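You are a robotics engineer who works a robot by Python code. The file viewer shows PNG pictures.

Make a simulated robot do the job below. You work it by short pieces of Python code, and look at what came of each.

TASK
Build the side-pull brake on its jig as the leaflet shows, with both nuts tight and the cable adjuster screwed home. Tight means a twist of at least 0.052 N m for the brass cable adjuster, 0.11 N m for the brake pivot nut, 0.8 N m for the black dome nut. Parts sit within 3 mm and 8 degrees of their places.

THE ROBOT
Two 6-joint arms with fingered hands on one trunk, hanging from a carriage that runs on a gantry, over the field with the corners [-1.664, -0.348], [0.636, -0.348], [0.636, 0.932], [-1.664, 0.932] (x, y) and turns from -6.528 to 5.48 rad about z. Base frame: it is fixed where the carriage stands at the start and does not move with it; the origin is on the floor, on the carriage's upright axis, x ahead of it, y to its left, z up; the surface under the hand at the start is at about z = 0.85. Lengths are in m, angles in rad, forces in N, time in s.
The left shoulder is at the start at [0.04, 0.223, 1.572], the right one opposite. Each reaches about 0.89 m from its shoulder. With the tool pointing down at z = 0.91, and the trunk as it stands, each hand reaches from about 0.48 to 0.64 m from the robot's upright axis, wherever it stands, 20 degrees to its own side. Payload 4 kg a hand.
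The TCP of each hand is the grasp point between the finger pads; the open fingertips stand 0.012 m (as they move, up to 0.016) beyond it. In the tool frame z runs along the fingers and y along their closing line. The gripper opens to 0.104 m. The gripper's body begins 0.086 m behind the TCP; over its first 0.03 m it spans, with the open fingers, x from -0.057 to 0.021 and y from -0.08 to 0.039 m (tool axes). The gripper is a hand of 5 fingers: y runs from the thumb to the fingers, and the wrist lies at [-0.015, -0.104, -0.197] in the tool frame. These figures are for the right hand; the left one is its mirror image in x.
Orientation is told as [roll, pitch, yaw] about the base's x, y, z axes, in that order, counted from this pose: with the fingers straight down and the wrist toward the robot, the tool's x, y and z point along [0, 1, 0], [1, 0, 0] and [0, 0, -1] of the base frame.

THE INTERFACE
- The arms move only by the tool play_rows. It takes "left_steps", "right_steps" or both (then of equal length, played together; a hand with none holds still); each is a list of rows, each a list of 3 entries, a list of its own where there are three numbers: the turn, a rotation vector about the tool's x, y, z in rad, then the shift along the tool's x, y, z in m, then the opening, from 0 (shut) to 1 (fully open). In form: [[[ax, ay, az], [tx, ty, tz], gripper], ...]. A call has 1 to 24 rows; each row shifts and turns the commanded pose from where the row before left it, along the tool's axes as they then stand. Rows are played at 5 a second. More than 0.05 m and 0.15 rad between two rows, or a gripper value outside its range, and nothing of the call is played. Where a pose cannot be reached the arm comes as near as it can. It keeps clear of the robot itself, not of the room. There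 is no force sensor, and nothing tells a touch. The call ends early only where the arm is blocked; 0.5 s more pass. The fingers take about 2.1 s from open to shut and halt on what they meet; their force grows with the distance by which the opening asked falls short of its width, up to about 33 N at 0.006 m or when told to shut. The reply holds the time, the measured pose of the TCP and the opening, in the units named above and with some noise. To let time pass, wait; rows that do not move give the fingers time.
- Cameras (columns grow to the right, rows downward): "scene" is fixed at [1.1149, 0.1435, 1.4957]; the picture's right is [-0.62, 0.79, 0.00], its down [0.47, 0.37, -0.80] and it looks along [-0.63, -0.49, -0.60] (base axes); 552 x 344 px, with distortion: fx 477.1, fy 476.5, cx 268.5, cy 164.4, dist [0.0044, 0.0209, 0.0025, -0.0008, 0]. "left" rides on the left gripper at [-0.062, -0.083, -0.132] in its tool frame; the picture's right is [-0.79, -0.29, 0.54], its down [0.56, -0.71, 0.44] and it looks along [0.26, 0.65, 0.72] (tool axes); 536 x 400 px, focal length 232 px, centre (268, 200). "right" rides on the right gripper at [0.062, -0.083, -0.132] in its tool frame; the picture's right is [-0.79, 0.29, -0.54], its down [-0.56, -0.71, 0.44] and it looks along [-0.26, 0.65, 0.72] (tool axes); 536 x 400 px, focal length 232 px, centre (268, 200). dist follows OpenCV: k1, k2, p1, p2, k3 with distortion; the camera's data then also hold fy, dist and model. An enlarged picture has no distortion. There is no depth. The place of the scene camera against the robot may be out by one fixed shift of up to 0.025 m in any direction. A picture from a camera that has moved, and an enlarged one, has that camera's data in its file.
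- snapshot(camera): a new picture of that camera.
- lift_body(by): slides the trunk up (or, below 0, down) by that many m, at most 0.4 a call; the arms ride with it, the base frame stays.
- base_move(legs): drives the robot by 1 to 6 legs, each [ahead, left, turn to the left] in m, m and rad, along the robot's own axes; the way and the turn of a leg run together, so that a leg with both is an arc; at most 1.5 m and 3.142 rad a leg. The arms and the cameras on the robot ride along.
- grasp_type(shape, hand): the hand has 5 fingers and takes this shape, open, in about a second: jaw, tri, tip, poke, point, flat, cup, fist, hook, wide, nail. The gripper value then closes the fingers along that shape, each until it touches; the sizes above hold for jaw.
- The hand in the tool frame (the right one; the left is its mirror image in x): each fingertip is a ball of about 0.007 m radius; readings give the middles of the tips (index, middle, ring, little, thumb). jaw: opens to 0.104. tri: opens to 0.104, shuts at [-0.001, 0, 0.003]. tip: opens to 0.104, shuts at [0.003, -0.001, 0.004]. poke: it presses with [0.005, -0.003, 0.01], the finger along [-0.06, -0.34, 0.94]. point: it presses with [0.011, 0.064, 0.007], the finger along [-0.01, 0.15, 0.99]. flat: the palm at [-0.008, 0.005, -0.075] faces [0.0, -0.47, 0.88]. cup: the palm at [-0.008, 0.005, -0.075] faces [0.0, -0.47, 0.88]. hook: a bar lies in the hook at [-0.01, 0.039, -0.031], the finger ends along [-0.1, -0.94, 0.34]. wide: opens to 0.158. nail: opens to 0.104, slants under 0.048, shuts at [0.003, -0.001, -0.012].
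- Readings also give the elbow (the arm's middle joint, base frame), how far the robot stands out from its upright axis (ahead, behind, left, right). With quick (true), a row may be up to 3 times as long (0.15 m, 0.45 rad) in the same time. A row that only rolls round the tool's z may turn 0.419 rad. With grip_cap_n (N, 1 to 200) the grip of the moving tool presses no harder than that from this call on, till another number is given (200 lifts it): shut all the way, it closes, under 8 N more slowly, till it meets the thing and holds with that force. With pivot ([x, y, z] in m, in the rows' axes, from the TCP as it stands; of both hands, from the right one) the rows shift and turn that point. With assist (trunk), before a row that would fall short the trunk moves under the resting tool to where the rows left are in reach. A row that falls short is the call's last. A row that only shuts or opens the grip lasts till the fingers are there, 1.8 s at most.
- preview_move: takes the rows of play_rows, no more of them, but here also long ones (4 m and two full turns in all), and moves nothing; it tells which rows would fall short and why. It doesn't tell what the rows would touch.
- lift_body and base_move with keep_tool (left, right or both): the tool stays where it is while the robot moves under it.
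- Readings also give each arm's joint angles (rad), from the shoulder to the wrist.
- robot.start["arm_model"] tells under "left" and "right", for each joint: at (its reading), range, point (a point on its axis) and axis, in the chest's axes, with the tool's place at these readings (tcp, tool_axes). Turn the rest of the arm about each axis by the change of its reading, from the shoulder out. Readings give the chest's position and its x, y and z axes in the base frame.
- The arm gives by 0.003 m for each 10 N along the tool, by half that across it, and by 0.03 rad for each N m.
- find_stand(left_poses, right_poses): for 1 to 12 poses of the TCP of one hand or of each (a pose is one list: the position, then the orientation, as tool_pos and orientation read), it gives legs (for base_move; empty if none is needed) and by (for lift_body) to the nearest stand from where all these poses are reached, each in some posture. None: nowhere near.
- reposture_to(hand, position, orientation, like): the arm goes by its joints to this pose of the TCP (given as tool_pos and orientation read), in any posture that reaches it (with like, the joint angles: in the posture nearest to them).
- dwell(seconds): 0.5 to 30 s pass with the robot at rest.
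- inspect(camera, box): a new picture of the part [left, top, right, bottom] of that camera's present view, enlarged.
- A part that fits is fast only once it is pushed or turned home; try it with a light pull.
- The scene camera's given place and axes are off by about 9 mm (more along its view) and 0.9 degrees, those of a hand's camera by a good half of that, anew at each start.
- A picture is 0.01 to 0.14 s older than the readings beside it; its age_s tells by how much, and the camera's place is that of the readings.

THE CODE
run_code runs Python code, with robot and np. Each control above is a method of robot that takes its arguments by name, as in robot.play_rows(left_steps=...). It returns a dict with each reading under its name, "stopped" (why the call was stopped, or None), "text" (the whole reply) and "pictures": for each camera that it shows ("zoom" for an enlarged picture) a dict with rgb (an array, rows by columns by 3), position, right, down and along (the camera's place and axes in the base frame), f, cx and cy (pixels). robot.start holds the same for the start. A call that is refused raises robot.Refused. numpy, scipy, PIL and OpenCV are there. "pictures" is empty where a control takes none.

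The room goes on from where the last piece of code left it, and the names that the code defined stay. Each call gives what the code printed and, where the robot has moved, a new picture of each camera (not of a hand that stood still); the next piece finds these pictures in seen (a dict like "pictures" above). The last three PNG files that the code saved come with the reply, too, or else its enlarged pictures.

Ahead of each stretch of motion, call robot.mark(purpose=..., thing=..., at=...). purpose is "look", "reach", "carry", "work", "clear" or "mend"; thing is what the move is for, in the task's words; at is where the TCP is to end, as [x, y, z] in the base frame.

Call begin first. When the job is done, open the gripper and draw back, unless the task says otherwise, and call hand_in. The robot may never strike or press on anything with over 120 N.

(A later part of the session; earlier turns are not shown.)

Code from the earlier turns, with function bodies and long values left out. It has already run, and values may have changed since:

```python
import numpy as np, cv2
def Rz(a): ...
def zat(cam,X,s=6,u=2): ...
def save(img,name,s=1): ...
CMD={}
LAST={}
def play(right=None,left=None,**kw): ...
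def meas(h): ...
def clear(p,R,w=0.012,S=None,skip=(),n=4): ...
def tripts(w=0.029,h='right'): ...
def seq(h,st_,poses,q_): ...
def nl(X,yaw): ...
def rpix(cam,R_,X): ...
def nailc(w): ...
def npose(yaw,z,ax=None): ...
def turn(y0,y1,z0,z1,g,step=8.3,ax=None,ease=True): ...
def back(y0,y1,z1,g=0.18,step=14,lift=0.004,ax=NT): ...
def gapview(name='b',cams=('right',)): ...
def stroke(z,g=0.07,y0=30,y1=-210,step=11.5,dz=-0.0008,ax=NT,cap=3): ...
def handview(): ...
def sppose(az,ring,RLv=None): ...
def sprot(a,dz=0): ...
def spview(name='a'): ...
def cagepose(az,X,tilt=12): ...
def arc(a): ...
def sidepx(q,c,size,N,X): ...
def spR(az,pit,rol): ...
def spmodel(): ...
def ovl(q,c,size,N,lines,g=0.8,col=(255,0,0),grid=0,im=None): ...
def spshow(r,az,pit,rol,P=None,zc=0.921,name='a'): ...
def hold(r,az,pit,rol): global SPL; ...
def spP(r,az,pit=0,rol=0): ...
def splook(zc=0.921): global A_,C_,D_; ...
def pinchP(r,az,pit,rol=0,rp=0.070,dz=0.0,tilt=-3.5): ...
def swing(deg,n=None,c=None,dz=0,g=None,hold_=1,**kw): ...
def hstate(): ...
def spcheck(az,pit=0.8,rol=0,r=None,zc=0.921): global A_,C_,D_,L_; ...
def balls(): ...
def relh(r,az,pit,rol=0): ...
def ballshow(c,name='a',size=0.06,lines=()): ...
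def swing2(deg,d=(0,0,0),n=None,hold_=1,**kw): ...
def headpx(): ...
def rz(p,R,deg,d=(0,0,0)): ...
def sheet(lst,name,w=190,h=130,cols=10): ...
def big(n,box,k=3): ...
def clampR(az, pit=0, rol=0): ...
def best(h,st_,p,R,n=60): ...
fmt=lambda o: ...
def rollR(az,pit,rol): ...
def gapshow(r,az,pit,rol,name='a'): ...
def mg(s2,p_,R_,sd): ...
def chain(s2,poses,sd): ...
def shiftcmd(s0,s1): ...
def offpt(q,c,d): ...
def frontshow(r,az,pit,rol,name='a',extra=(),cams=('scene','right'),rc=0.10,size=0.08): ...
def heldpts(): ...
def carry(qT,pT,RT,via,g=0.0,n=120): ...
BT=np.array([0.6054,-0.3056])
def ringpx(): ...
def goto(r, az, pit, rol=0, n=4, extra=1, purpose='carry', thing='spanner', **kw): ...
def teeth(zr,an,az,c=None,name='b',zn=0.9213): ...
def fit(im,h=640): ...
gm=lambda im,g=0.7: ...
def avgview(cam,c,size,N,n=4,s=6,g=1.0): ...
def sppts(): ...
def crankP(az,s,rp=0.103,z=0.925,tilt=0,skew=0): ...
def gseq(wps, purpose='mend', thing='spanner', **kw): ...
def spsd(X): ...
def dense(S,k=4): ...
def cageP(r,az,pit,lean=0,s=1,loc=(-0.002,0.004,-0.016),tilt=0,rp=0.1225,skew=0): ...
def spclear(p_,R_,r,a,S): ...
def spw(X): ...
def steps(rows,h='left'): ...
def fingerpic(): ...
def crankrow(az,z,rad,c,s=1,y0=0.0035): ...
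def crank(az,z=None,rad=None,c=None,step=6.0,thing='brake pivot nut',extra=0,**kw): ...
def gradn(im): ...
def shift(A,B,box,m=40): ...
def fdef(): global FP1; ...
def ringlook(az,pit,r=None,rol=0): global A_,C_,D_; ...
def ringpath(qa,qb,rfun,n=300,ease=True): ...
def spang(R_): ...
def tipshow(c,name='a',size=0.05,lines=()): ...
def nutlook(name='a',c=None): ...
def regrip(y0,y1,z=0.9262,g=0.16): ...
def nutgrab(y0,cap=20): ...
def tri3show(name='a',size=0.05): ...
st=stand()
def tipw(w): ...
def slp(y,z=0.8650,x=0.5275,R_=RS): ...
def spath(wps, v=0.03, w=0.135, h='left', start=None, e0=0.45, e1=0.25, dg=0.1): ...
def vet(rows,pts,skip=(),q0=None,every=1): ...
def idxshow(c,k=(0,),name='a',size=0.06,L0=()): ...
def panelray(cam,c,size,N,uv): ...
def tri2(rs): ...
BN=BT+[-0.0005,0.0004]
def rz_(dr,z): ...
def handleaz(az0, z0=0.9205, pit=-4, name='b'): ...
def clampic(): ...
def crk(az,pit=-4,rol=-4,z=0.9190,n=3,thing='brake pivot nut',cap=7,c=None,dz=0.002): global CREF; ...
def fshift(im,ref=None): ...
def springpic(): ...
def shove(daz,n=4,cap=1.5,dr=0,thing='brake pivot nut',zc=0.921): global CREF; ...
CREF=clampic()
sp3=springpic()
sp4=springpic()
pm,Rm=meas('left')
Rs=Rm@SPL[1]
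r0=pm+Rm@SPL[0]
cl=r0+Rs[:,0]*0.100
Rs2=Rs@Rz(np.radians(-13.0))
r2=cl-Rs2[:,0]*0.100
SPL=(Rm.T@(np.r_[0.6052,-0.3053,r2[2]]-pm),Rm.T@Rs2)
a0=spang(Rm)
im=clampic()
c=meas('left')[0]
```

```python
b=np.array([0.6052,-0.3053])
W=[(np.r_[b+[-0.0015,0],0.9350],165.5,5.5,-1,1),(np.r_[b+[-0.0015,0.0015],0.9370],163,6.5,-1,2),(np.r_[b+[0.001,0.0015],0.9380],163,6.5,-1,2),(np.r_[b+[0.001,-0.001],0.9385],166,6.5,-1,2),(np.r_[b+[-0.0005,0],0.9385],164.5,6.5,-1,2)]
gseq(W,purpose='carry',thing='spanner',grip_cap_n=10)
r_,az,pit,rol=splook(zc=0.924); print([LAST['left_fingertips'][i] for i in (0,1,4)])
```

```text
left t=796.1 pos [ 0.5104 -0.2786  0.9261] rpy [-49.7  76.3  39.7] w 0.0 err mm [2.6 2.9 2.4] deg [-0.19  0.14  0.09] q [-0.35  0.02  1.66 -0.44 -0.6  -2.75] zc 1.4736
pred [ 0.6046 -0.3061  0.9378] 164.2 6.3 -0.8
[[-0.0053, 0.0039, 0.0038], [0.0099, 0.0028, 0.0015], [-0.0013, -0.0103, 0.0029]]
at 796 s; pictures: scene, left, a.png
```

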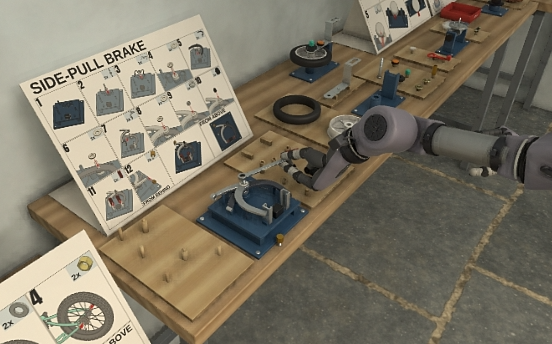

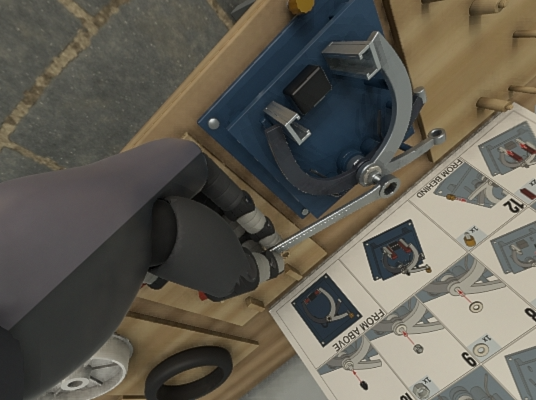

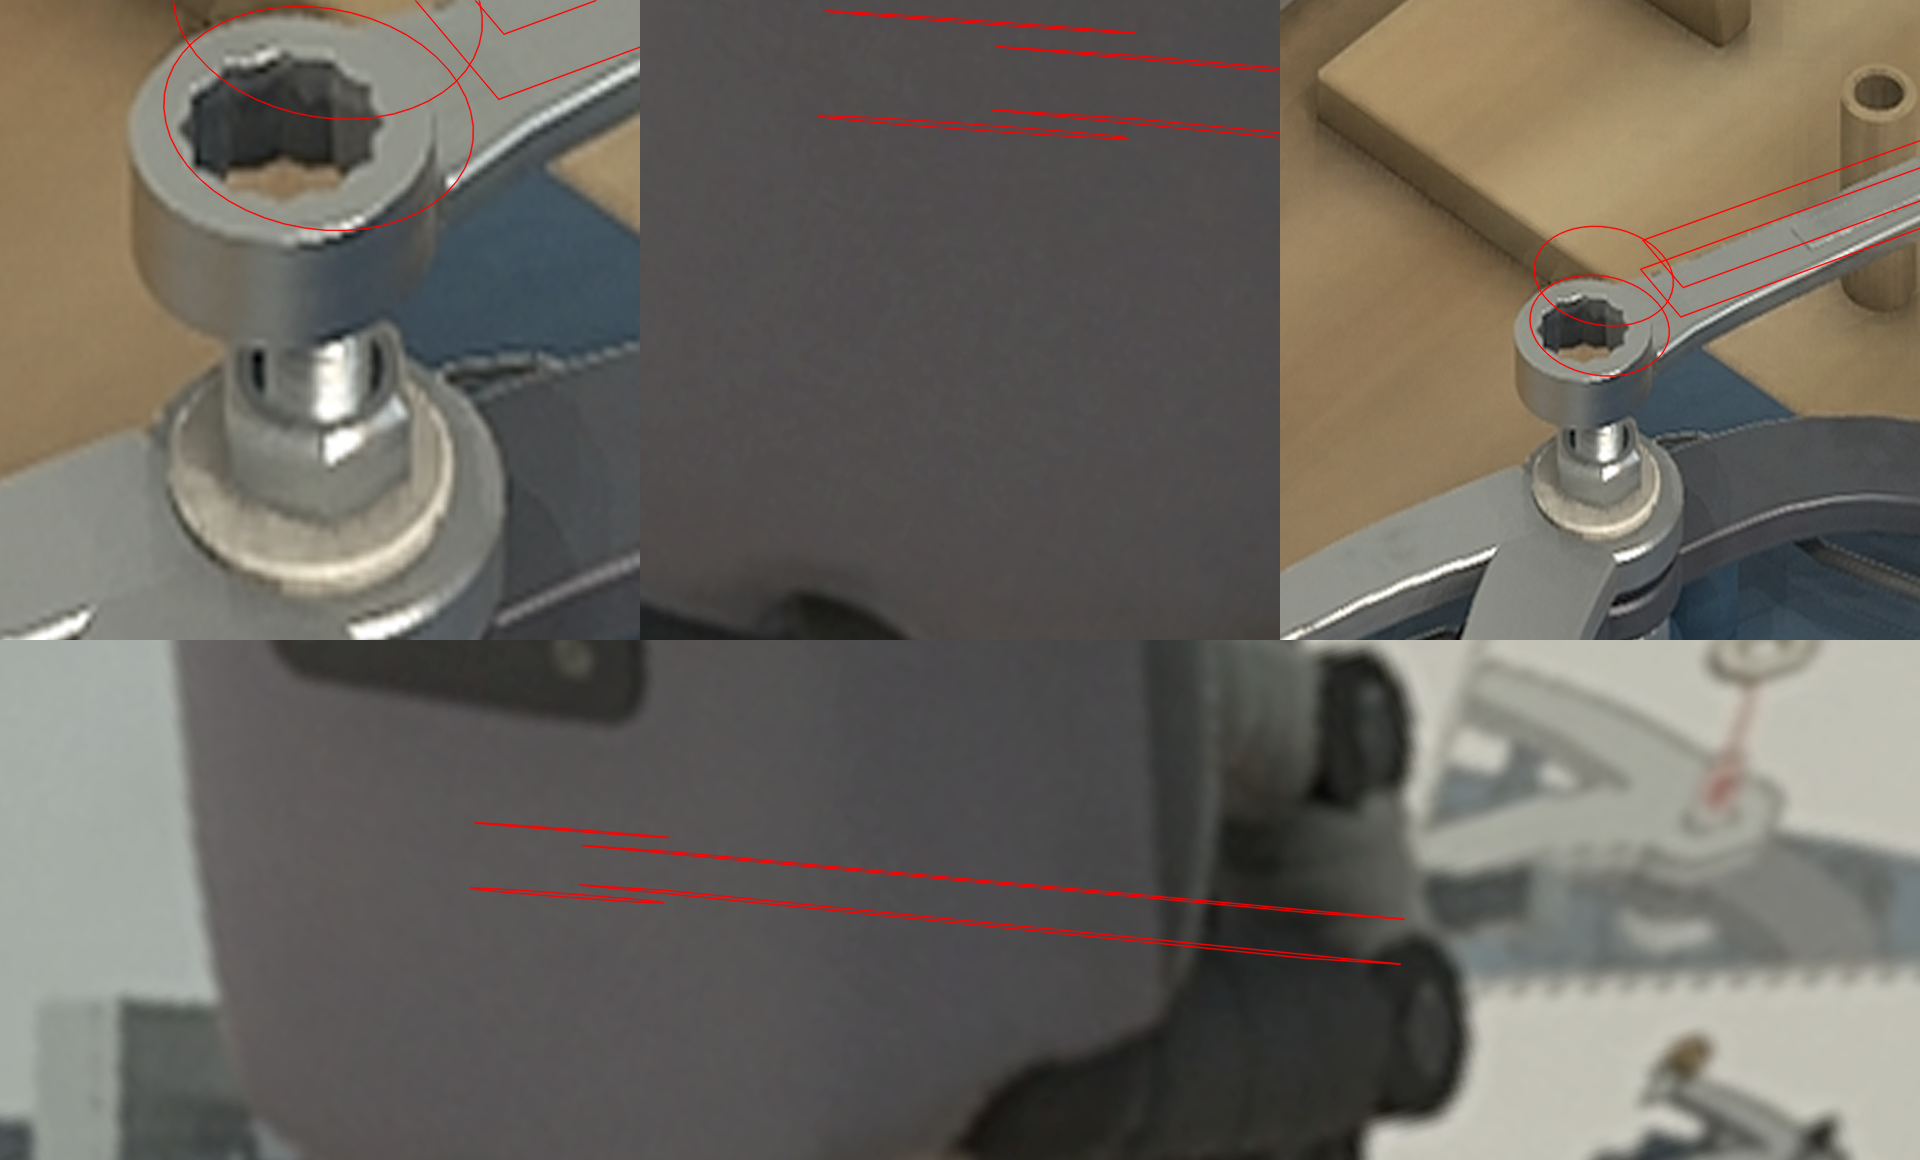

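```python
hold(np.array([0.6060,-0.3077,0.9315]),163.5,2.7,-0.8)
for az in (224.5,215,205,195,180,165):
    p_,R_=spP(np.r_[BT,0.920],az,-4,-4); print(az,round(mg(st,p_,R_,[0.2,0,1.1,-0.7,-1.1,-1.9])[0],2),clear(p_,R_,S=tripts(0.003,'left'),skip=('spanner',),n=1),end=' ')
c=BN+[-0.0005,0.0]
gseq([(np.r_[c,0.9335],170,1,-1,2),(np.r_[c,0.9335],217,-1,-3,7),(np.r_[c,0.9325],224.3,-1,-3,2),(np.r_[c,0.9325],224.3,-1,-3,1)],purpose='carry',thing='spanner',grip_cap_n=8)
r_,az,pit,rol=splook(zc=0.924)
NUT1=avgview('right',np.r_[BT,0.920],0.024,1000,n=6); save(NUT1,'b')
```

```text
224.5 0.11 [(7.5, 'tube2', 7)] 215 0.09 [(8.2, 'tube2', 19)] 205 0.08 [(13.5, 'tube2', 18)] 195 0.08 [(20.6, 'tube2', 14)] 180 0.12 [(26.7, 'peg4', 19)] 165 0.17 [(21.1, 'peg1', 20)] left t=799.0 pos [ 0.5347 -0.3753  0.9335] rpy [-31.9  75.5 117.8] w 0.0 err mm [1.3 2.9 2.3] deg [0.07 0.04 0.09] q [ 0.33 -0.07  0.92 -0.83 -1.24 -1.67] zc 1.4736
pred [ 0.6069 -0.306   0.9325] 224.3 -0.9 -3.3
at 799 s; pictures: scene, left, a.png, b.png
```

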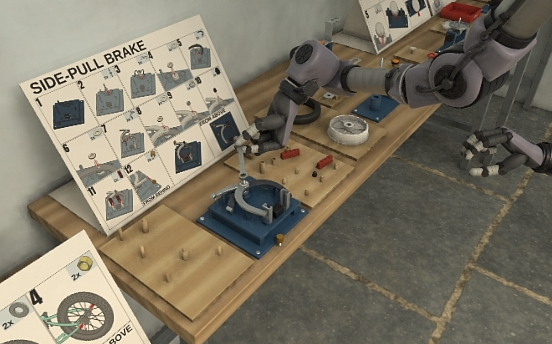

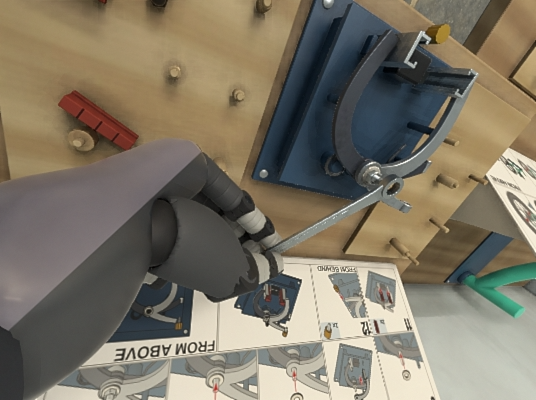

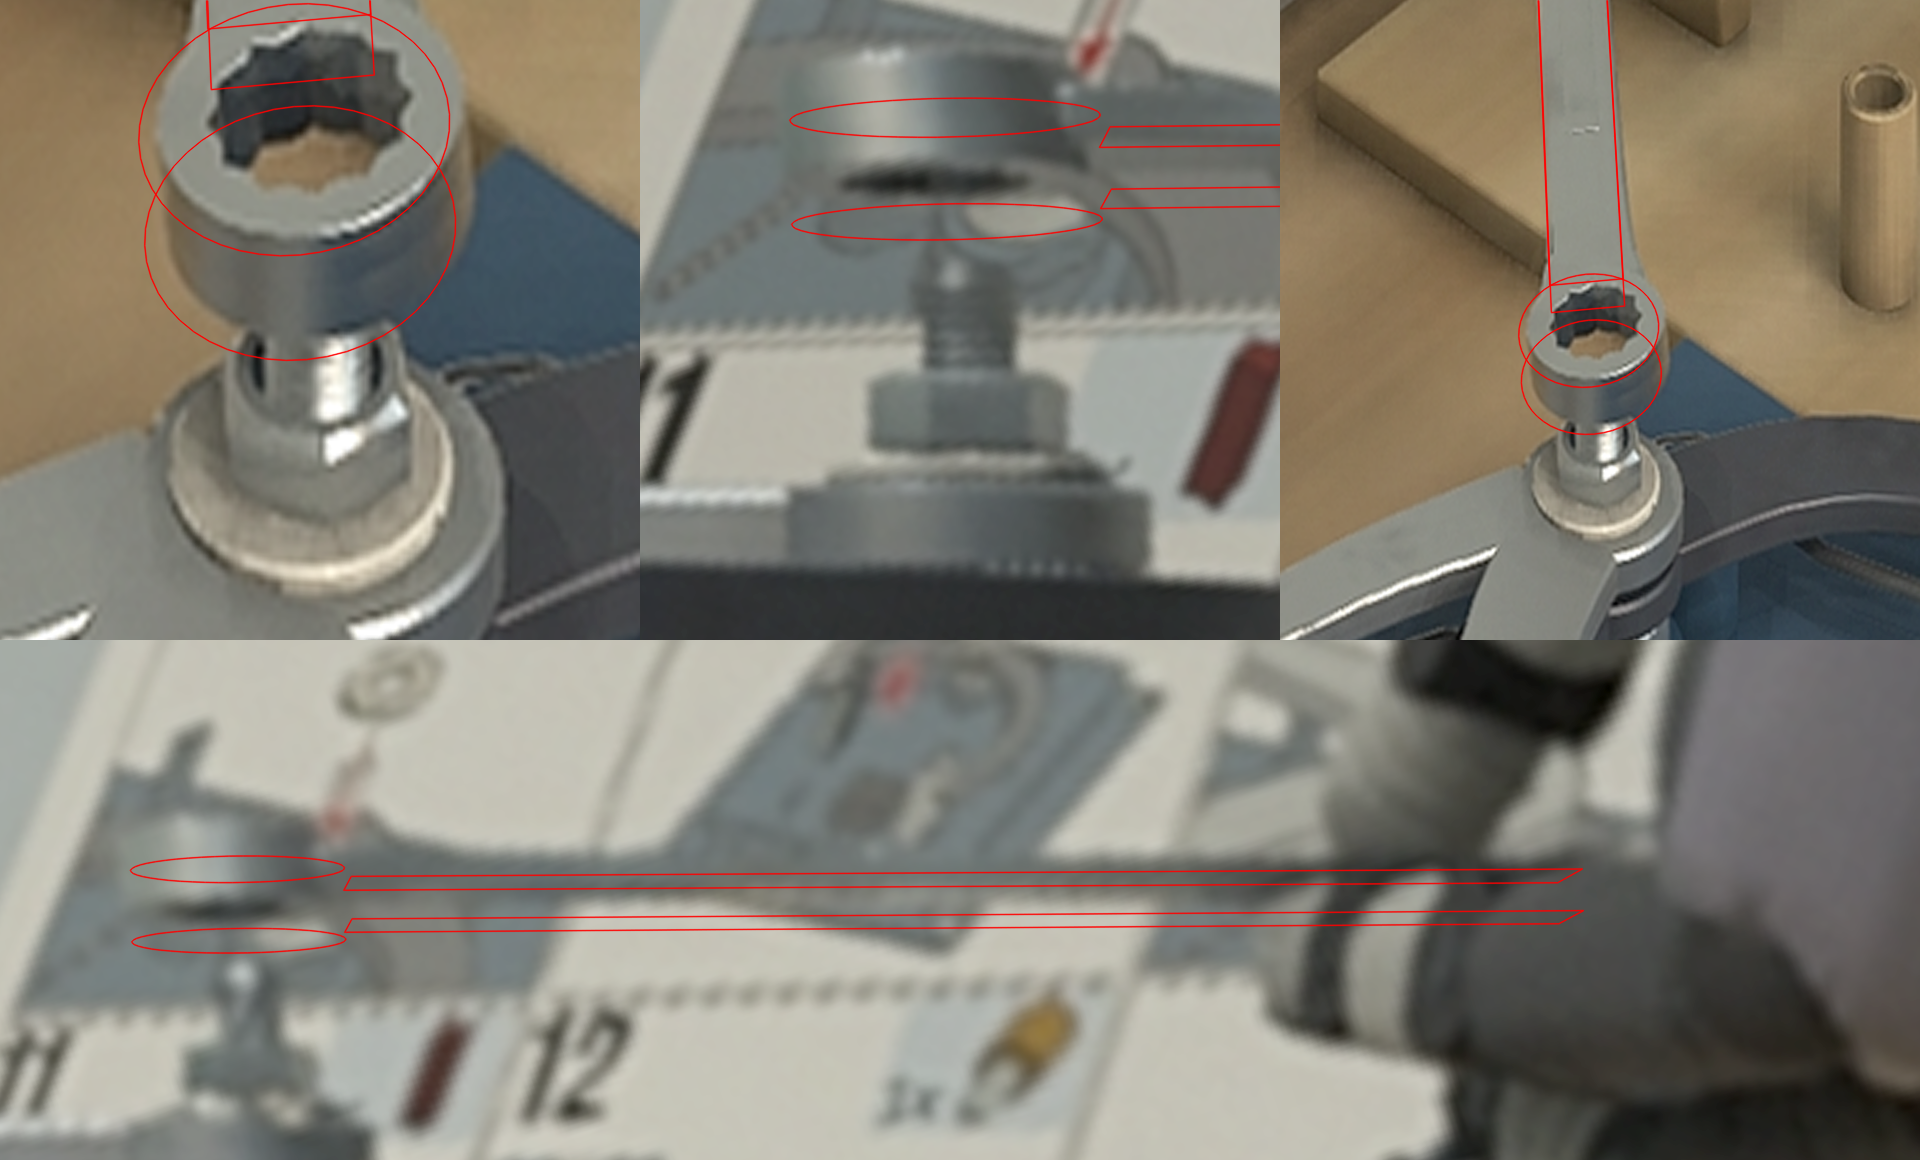

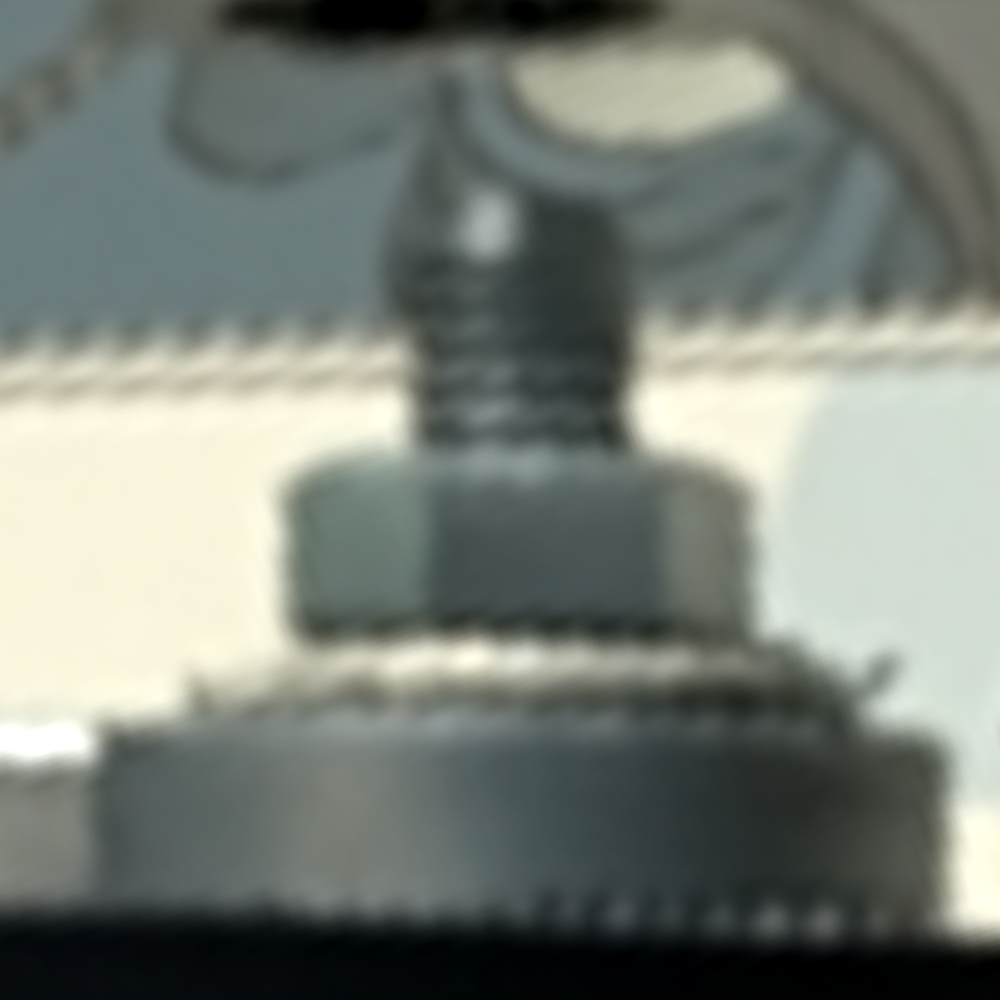

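```python
BN=np.array([0.6051,-0.3059]); hold(np.r_[BN+[0.00152,0.00107],0.9353],224.3,0.7,-3)
u=spR(224.3,0,0)[:,0]; rb=np.r_[BN,0]
gseq([(rz_(-1.6,0.928),224.3,-3,-3,2),(rz_(-1.7,0.9205),224.3,-7,-3,3),(rz_(1.3,0.9185),224.3,-7.5,-3,5),(rz_(1.3,0.9185),224.3,-7.5,-3,1)],purpose='carry',grip_cap_n=7)
r_,az,pit,rol=splook(zc=0.921)
```

```text
left t=801.3 pos [ 0.5335 -0.3762  0.9311] rpy [  1.4  75.5 150.1] w 0.0 err mm [2.2 3.7 1.8] deg [0.1  0.1  0.05] q [ 0.27 -0.06  1.04 -0.76 -1.18 -1.65] zc 1.4736
pred [ 0.6049 -0.3063  0.9185] 224.3 -7.5 -3.0
at 801 s; pictures: scene, left, a.png
```

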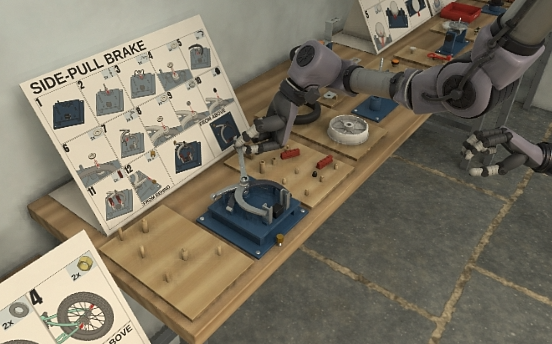

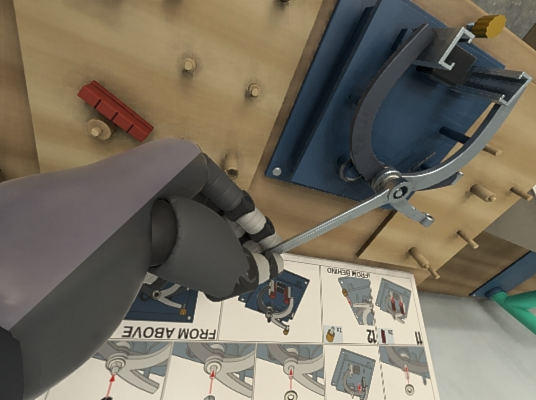

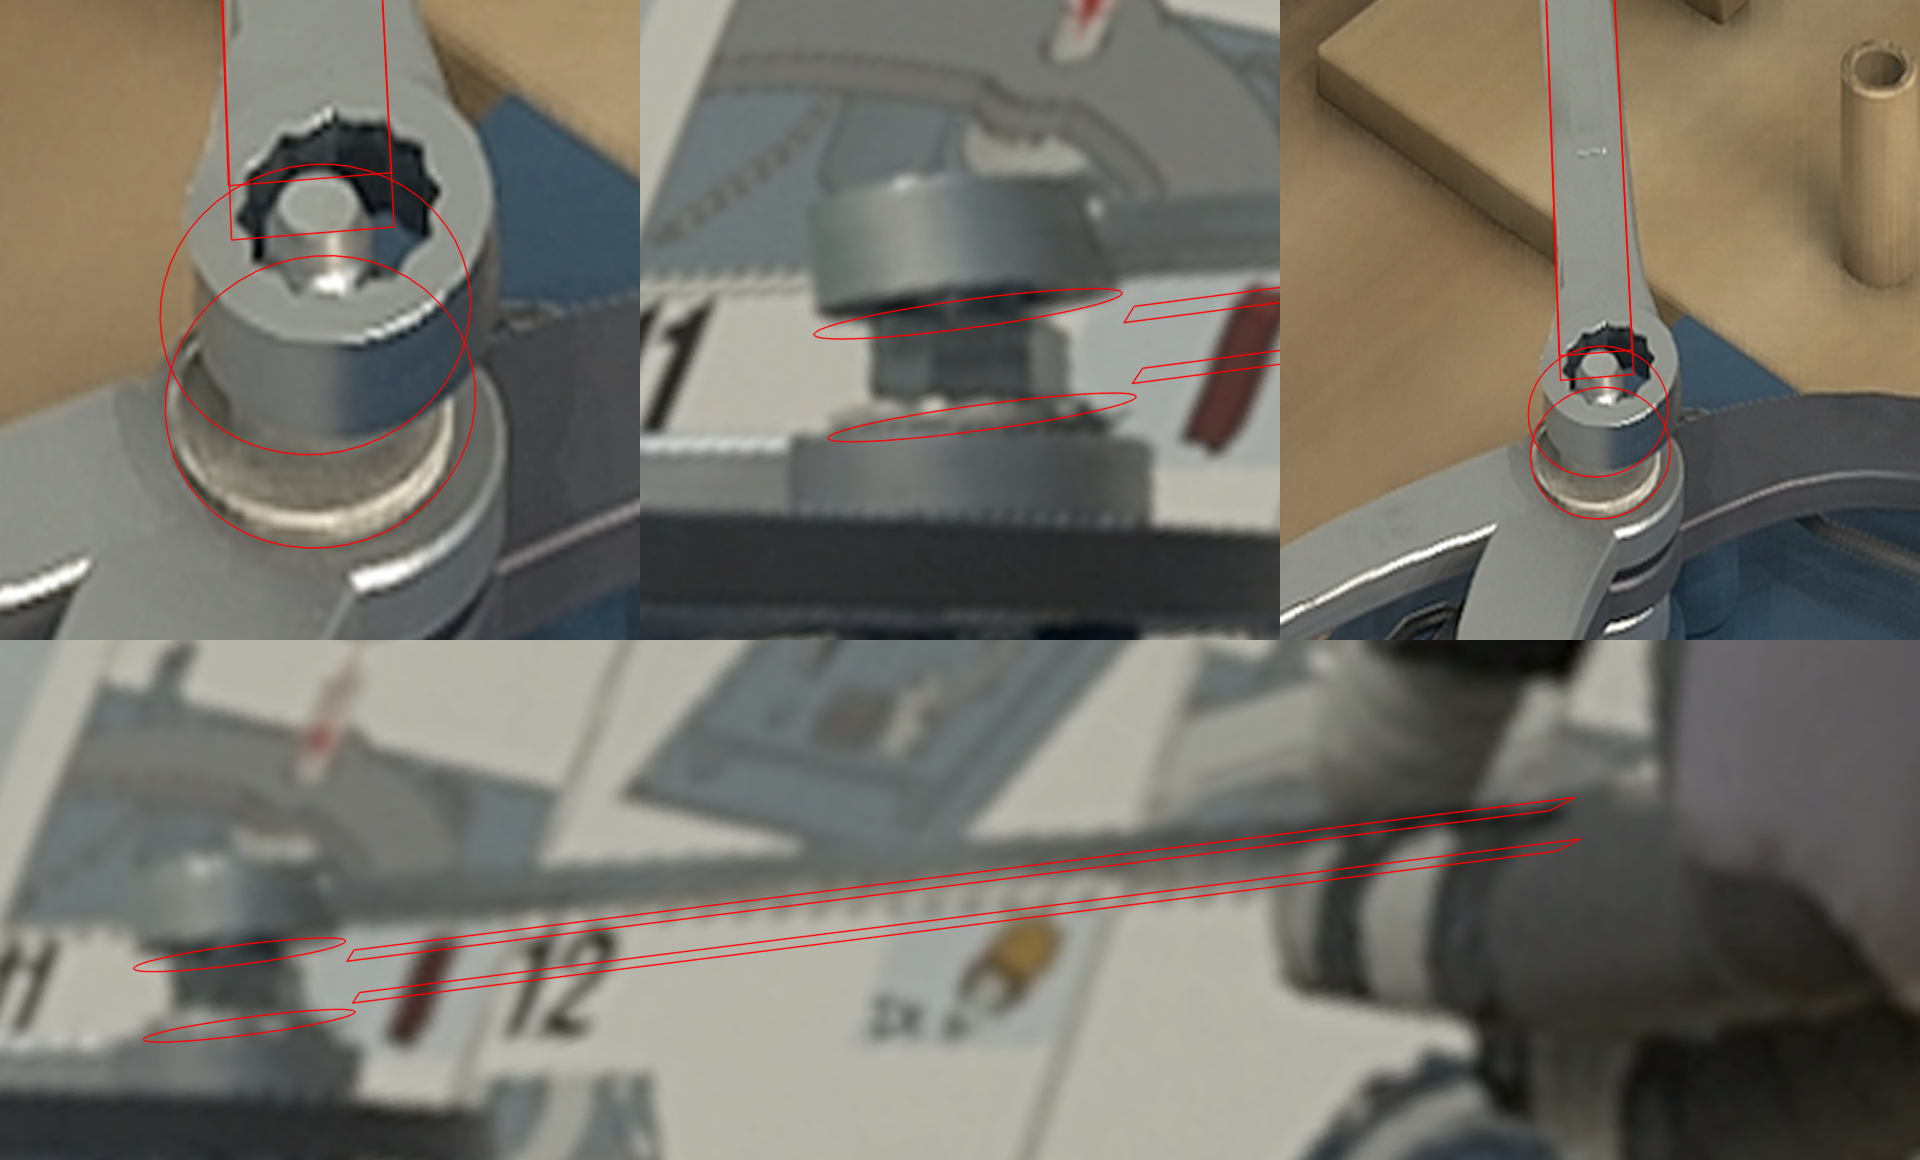

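```python
import inspect as _i
splook()
```

```text
pred [ 0.6049 -0.3063  0.9185] 224.3 -7.5 -3.0
at 801 s; pictures: a.png
```

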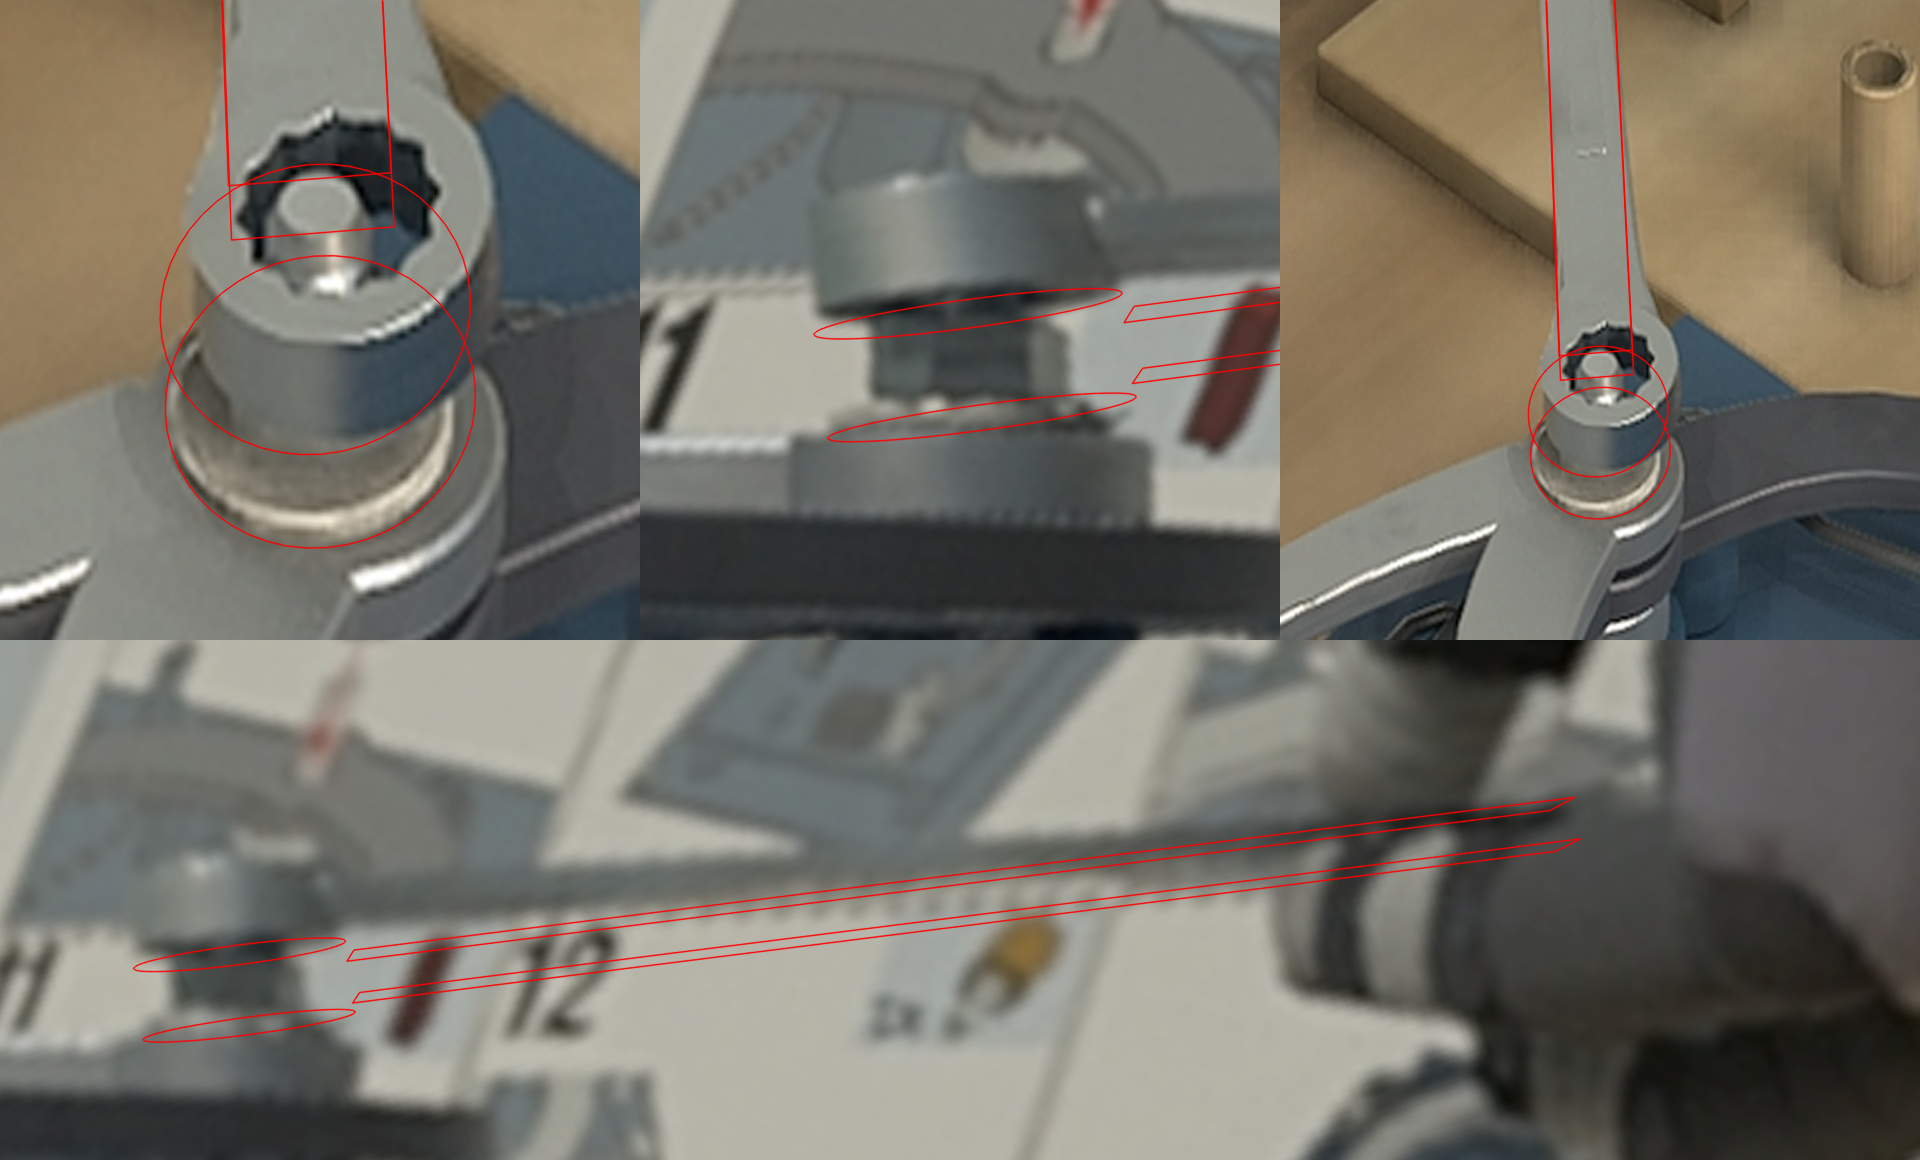

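```python
tc=np.array([0.70,-0.72,0])
pm,Rm=meas('left'); r0=pm+Rm@SPL[0]
r1=r0+tc*0.0016-u*0.0020; r1[2]=0.9215
gseq([(r1,224.3,-7.5,-3,3),(r1,224.3,-7.5,-3,1)],purpose='work',thing='brake pivot nut',grip_cap_n=7)
splook()
```

```text
left t=802.2 pos [ 0.5363 -0.3754  0.9347] rpy [  1.3  75.5 150.2] w 0.0 err mm [2.5 4.2 2.4] deg [0.13 0.13 0.23] q [ 0.27 -0.06  1.06 -0.75 -1.18 -1.66] zc 1.4736
pred [ 0.6075 -0.3053  0.9221] 224.5 -7.5 -3.0
at 802 s; pictures: scene, left, a.png
```

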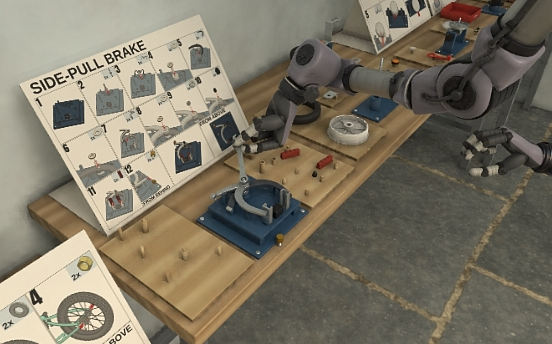

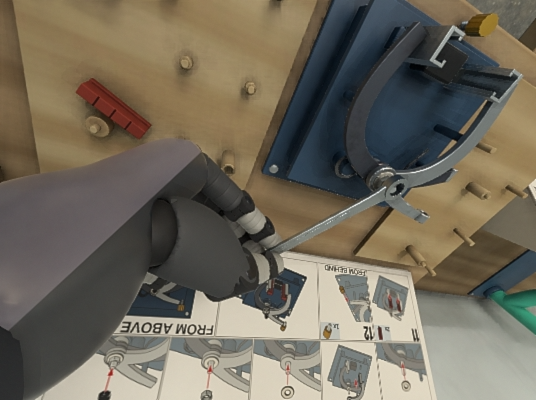

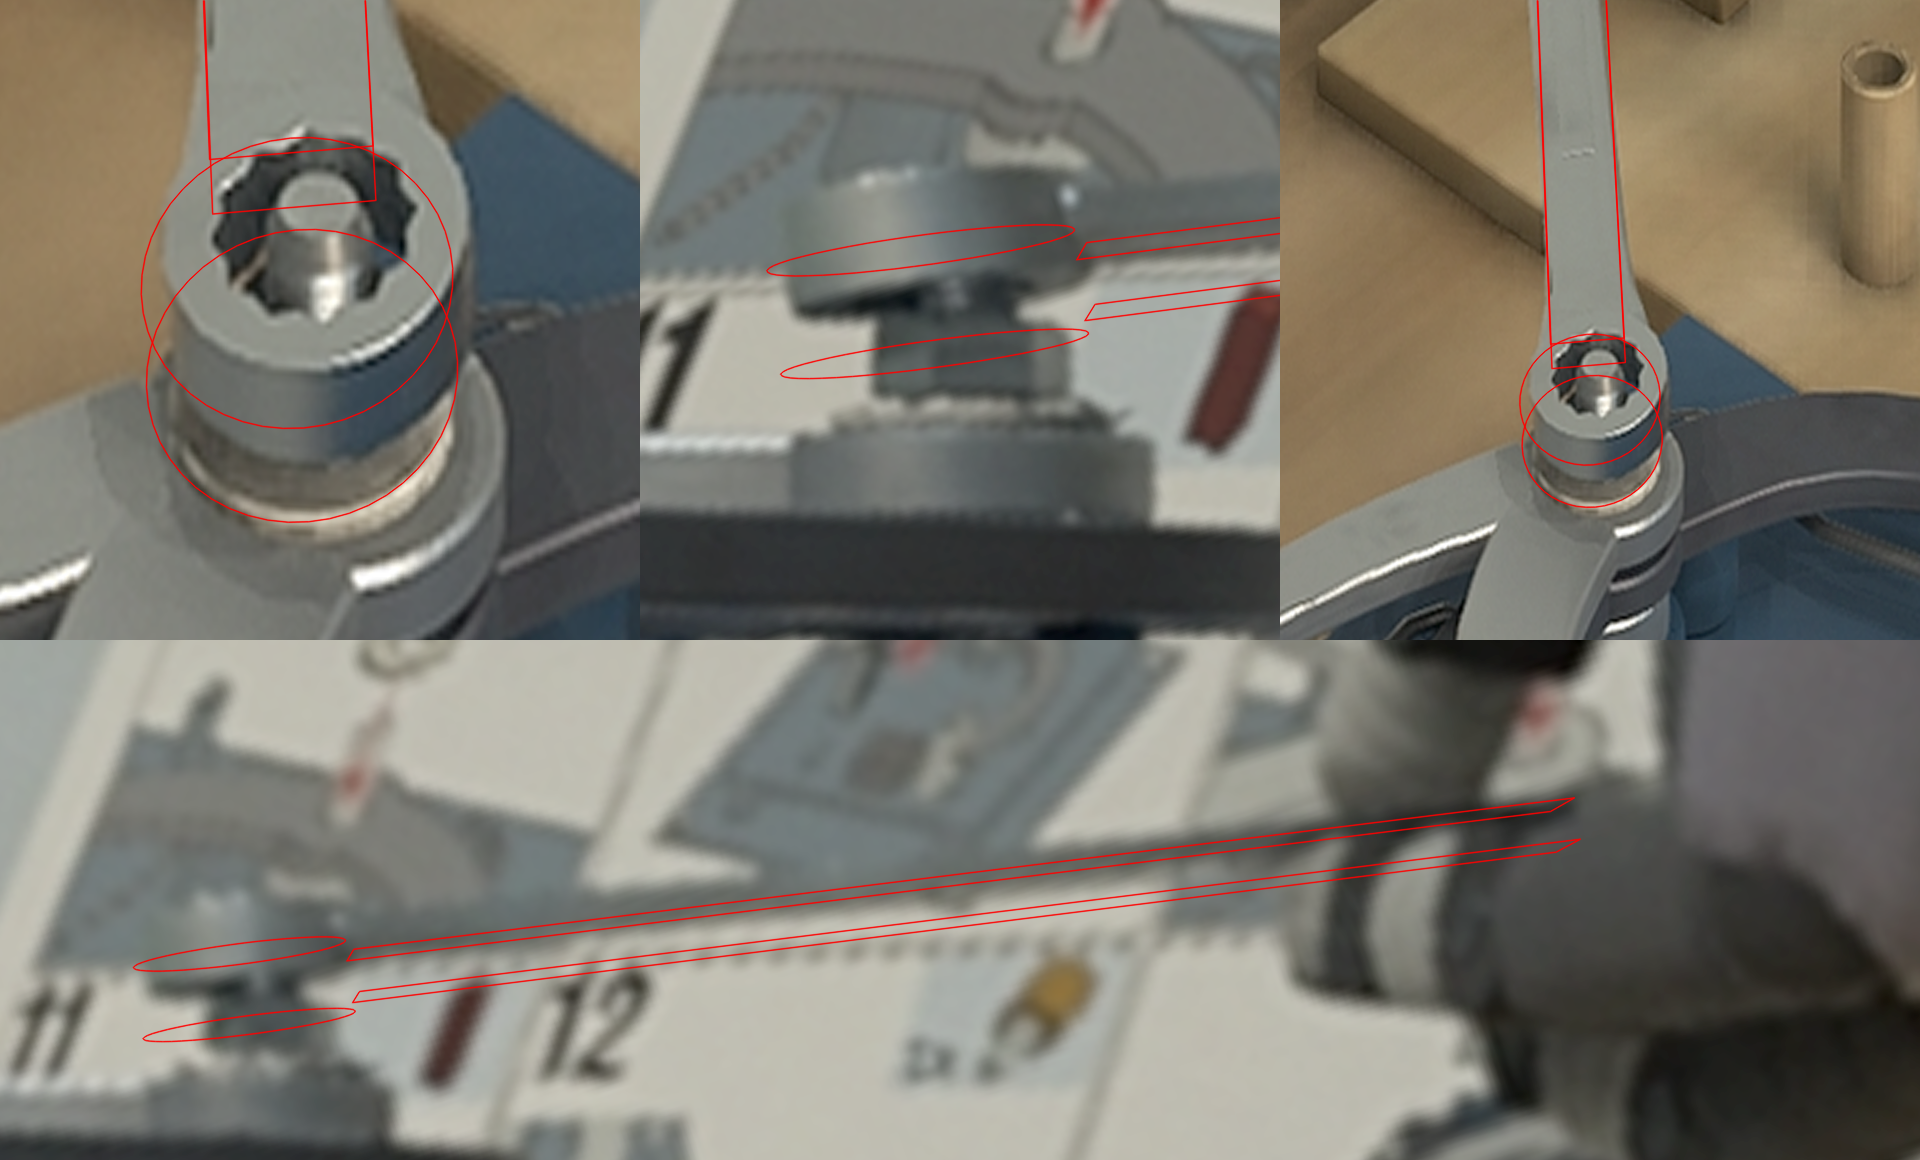

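```python
pm,Rm=meas('left'); r0=pm+Rm@SPL[0]
ra=r0.copy(); ra[2]=0.9200
rb2=r0+u*0.0028; rb2[2]=0.9182
gseq([(ra,224.5,-7.5,-3,1),(rb2,224.5,-7.5,-3,5),(rb2,224.5,-7.5,-3,1)],purpose='work',thing='brake pivot nut',grip_cap_n=7)
splook()
```

```text
left t=803.7 pos [ 0.5345 -0.3781  0.929 ] rpy [  2.1  75.9 151. ] w 0.0 err mm [2.7 3.6 0.7] deg [-0.2  -0.06  0.25] q [ 0.28 -0.06  1.03 -0.76 -1.16 -1.64] zc 1.4736
pred [ 0.6057 -0.3079  0.9163] 224.5 -7.6 -2.6
at 804 s; pictures: scene, left, a.png
```

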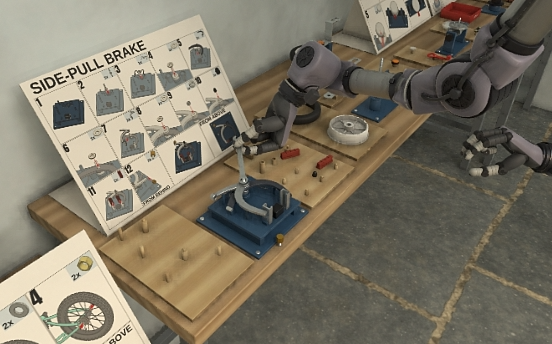

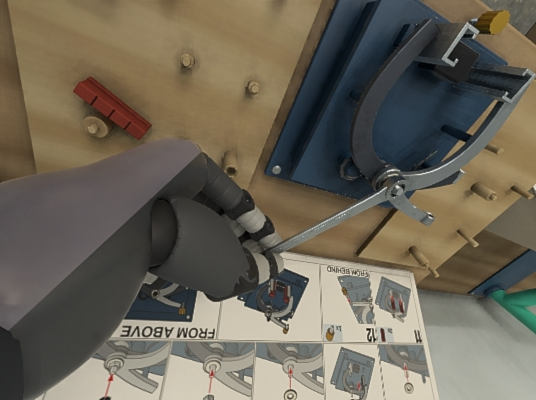

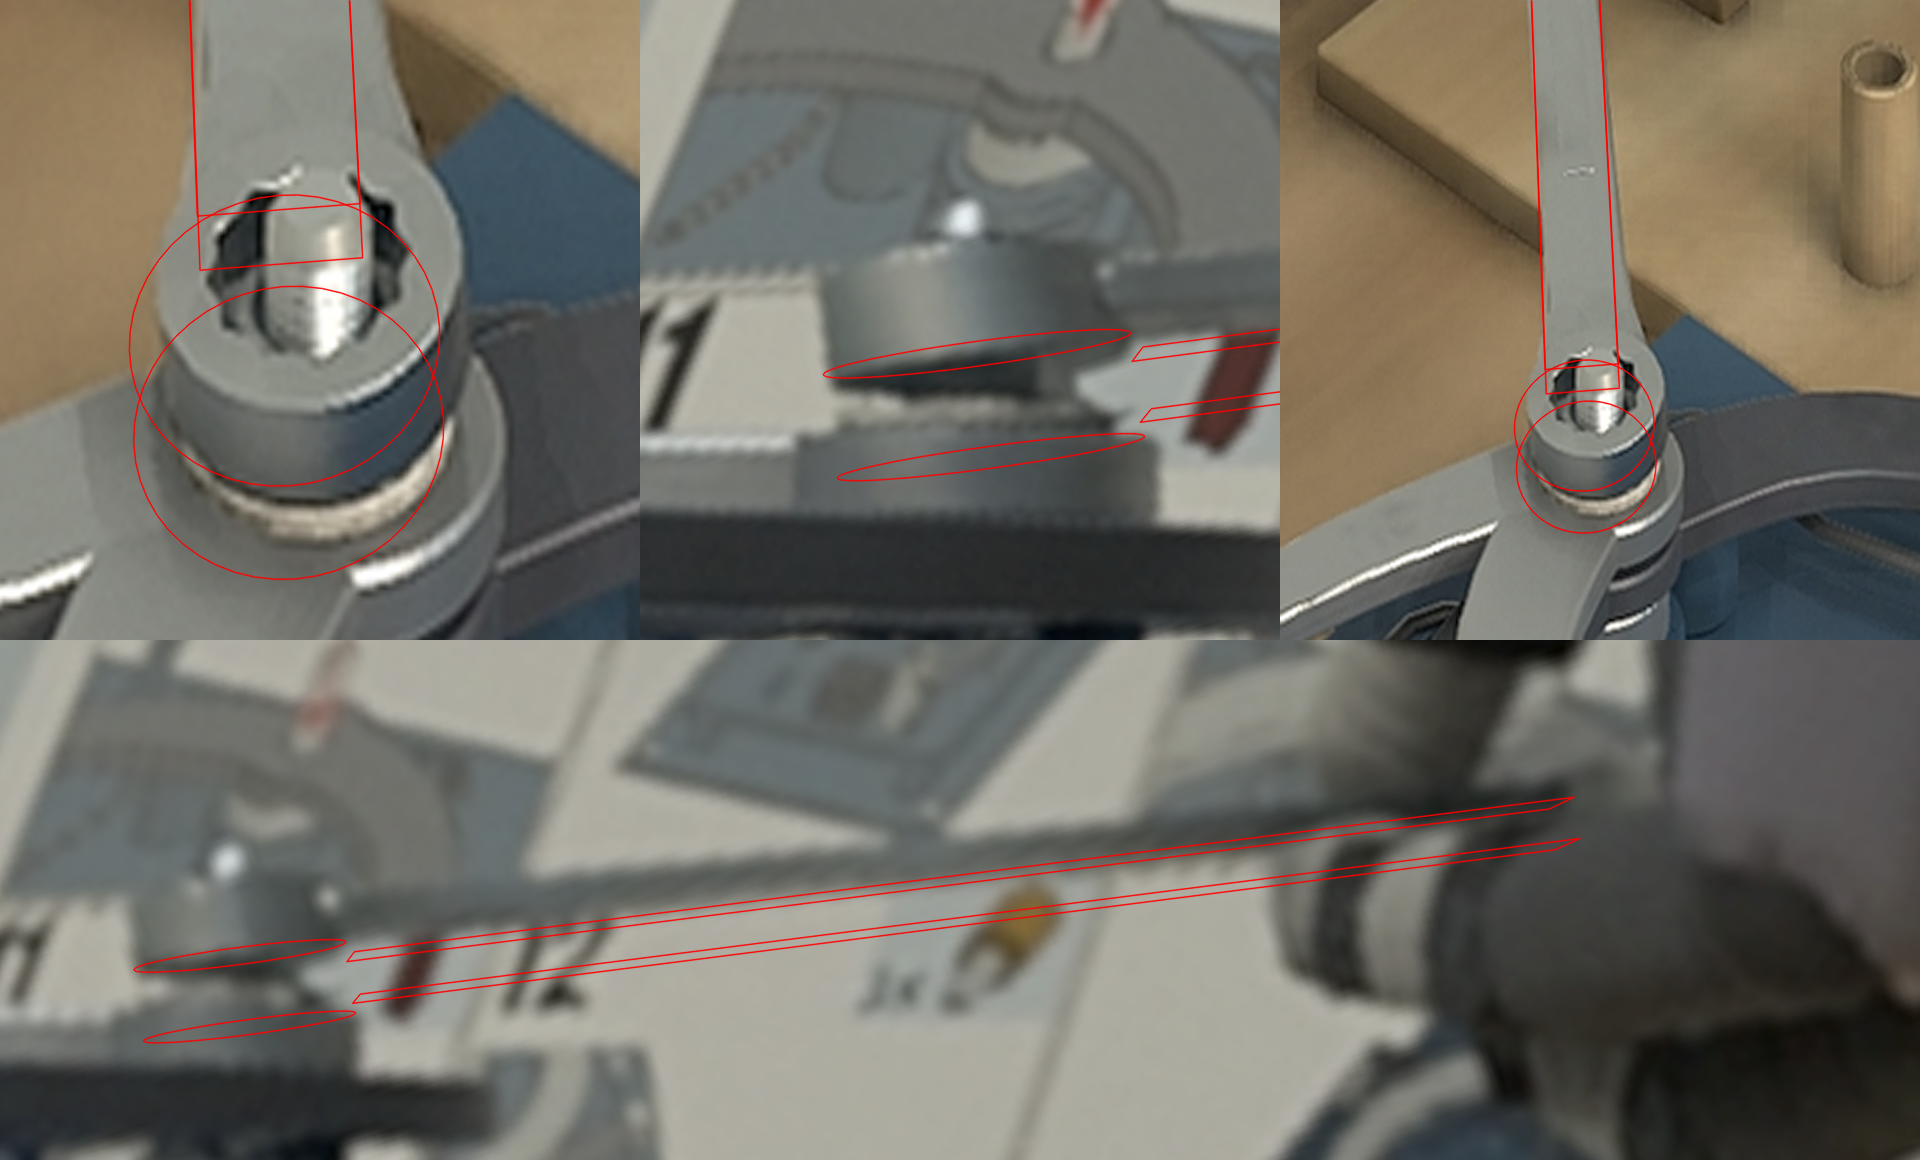

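```python
CREF=clampic()
crk(212,pit=-4.5,rol=-3,z=0.9170,n=4,cap=2,c=np.array([0.6054,-0.3068]),dz=0.004)
print(fshift(clampic()))
```

```text
left t=805.2 pos [ 0.5192 -0.3602  0.9253] rpy [-10.8  75.9 125.7] w 0.0 err mm [2.2 2.9 1.8] deg [-0.08  0.06 -0.06] q [ 0.14 -0.09  1.18 -0.78 -1.09 -1.86] zc 1.4736
pred [ 0.6045 -0.3072  0.9179] 211.7 -4.5 -3.2
arm lag rad/tan/z [-3.4 -1.3  1.8] [[-0.0061, 0.0041, 0.0055], [0.0101, 0.0039, 0.0035], [-0.0007, -0.0111, 0.0035]]
[[2.9, 13.2], [8.8, 12.9], [1.3, 18.3], [-0.2, 6.3]]
at 805 s; pictures: scene, left, a.png, b.png
```

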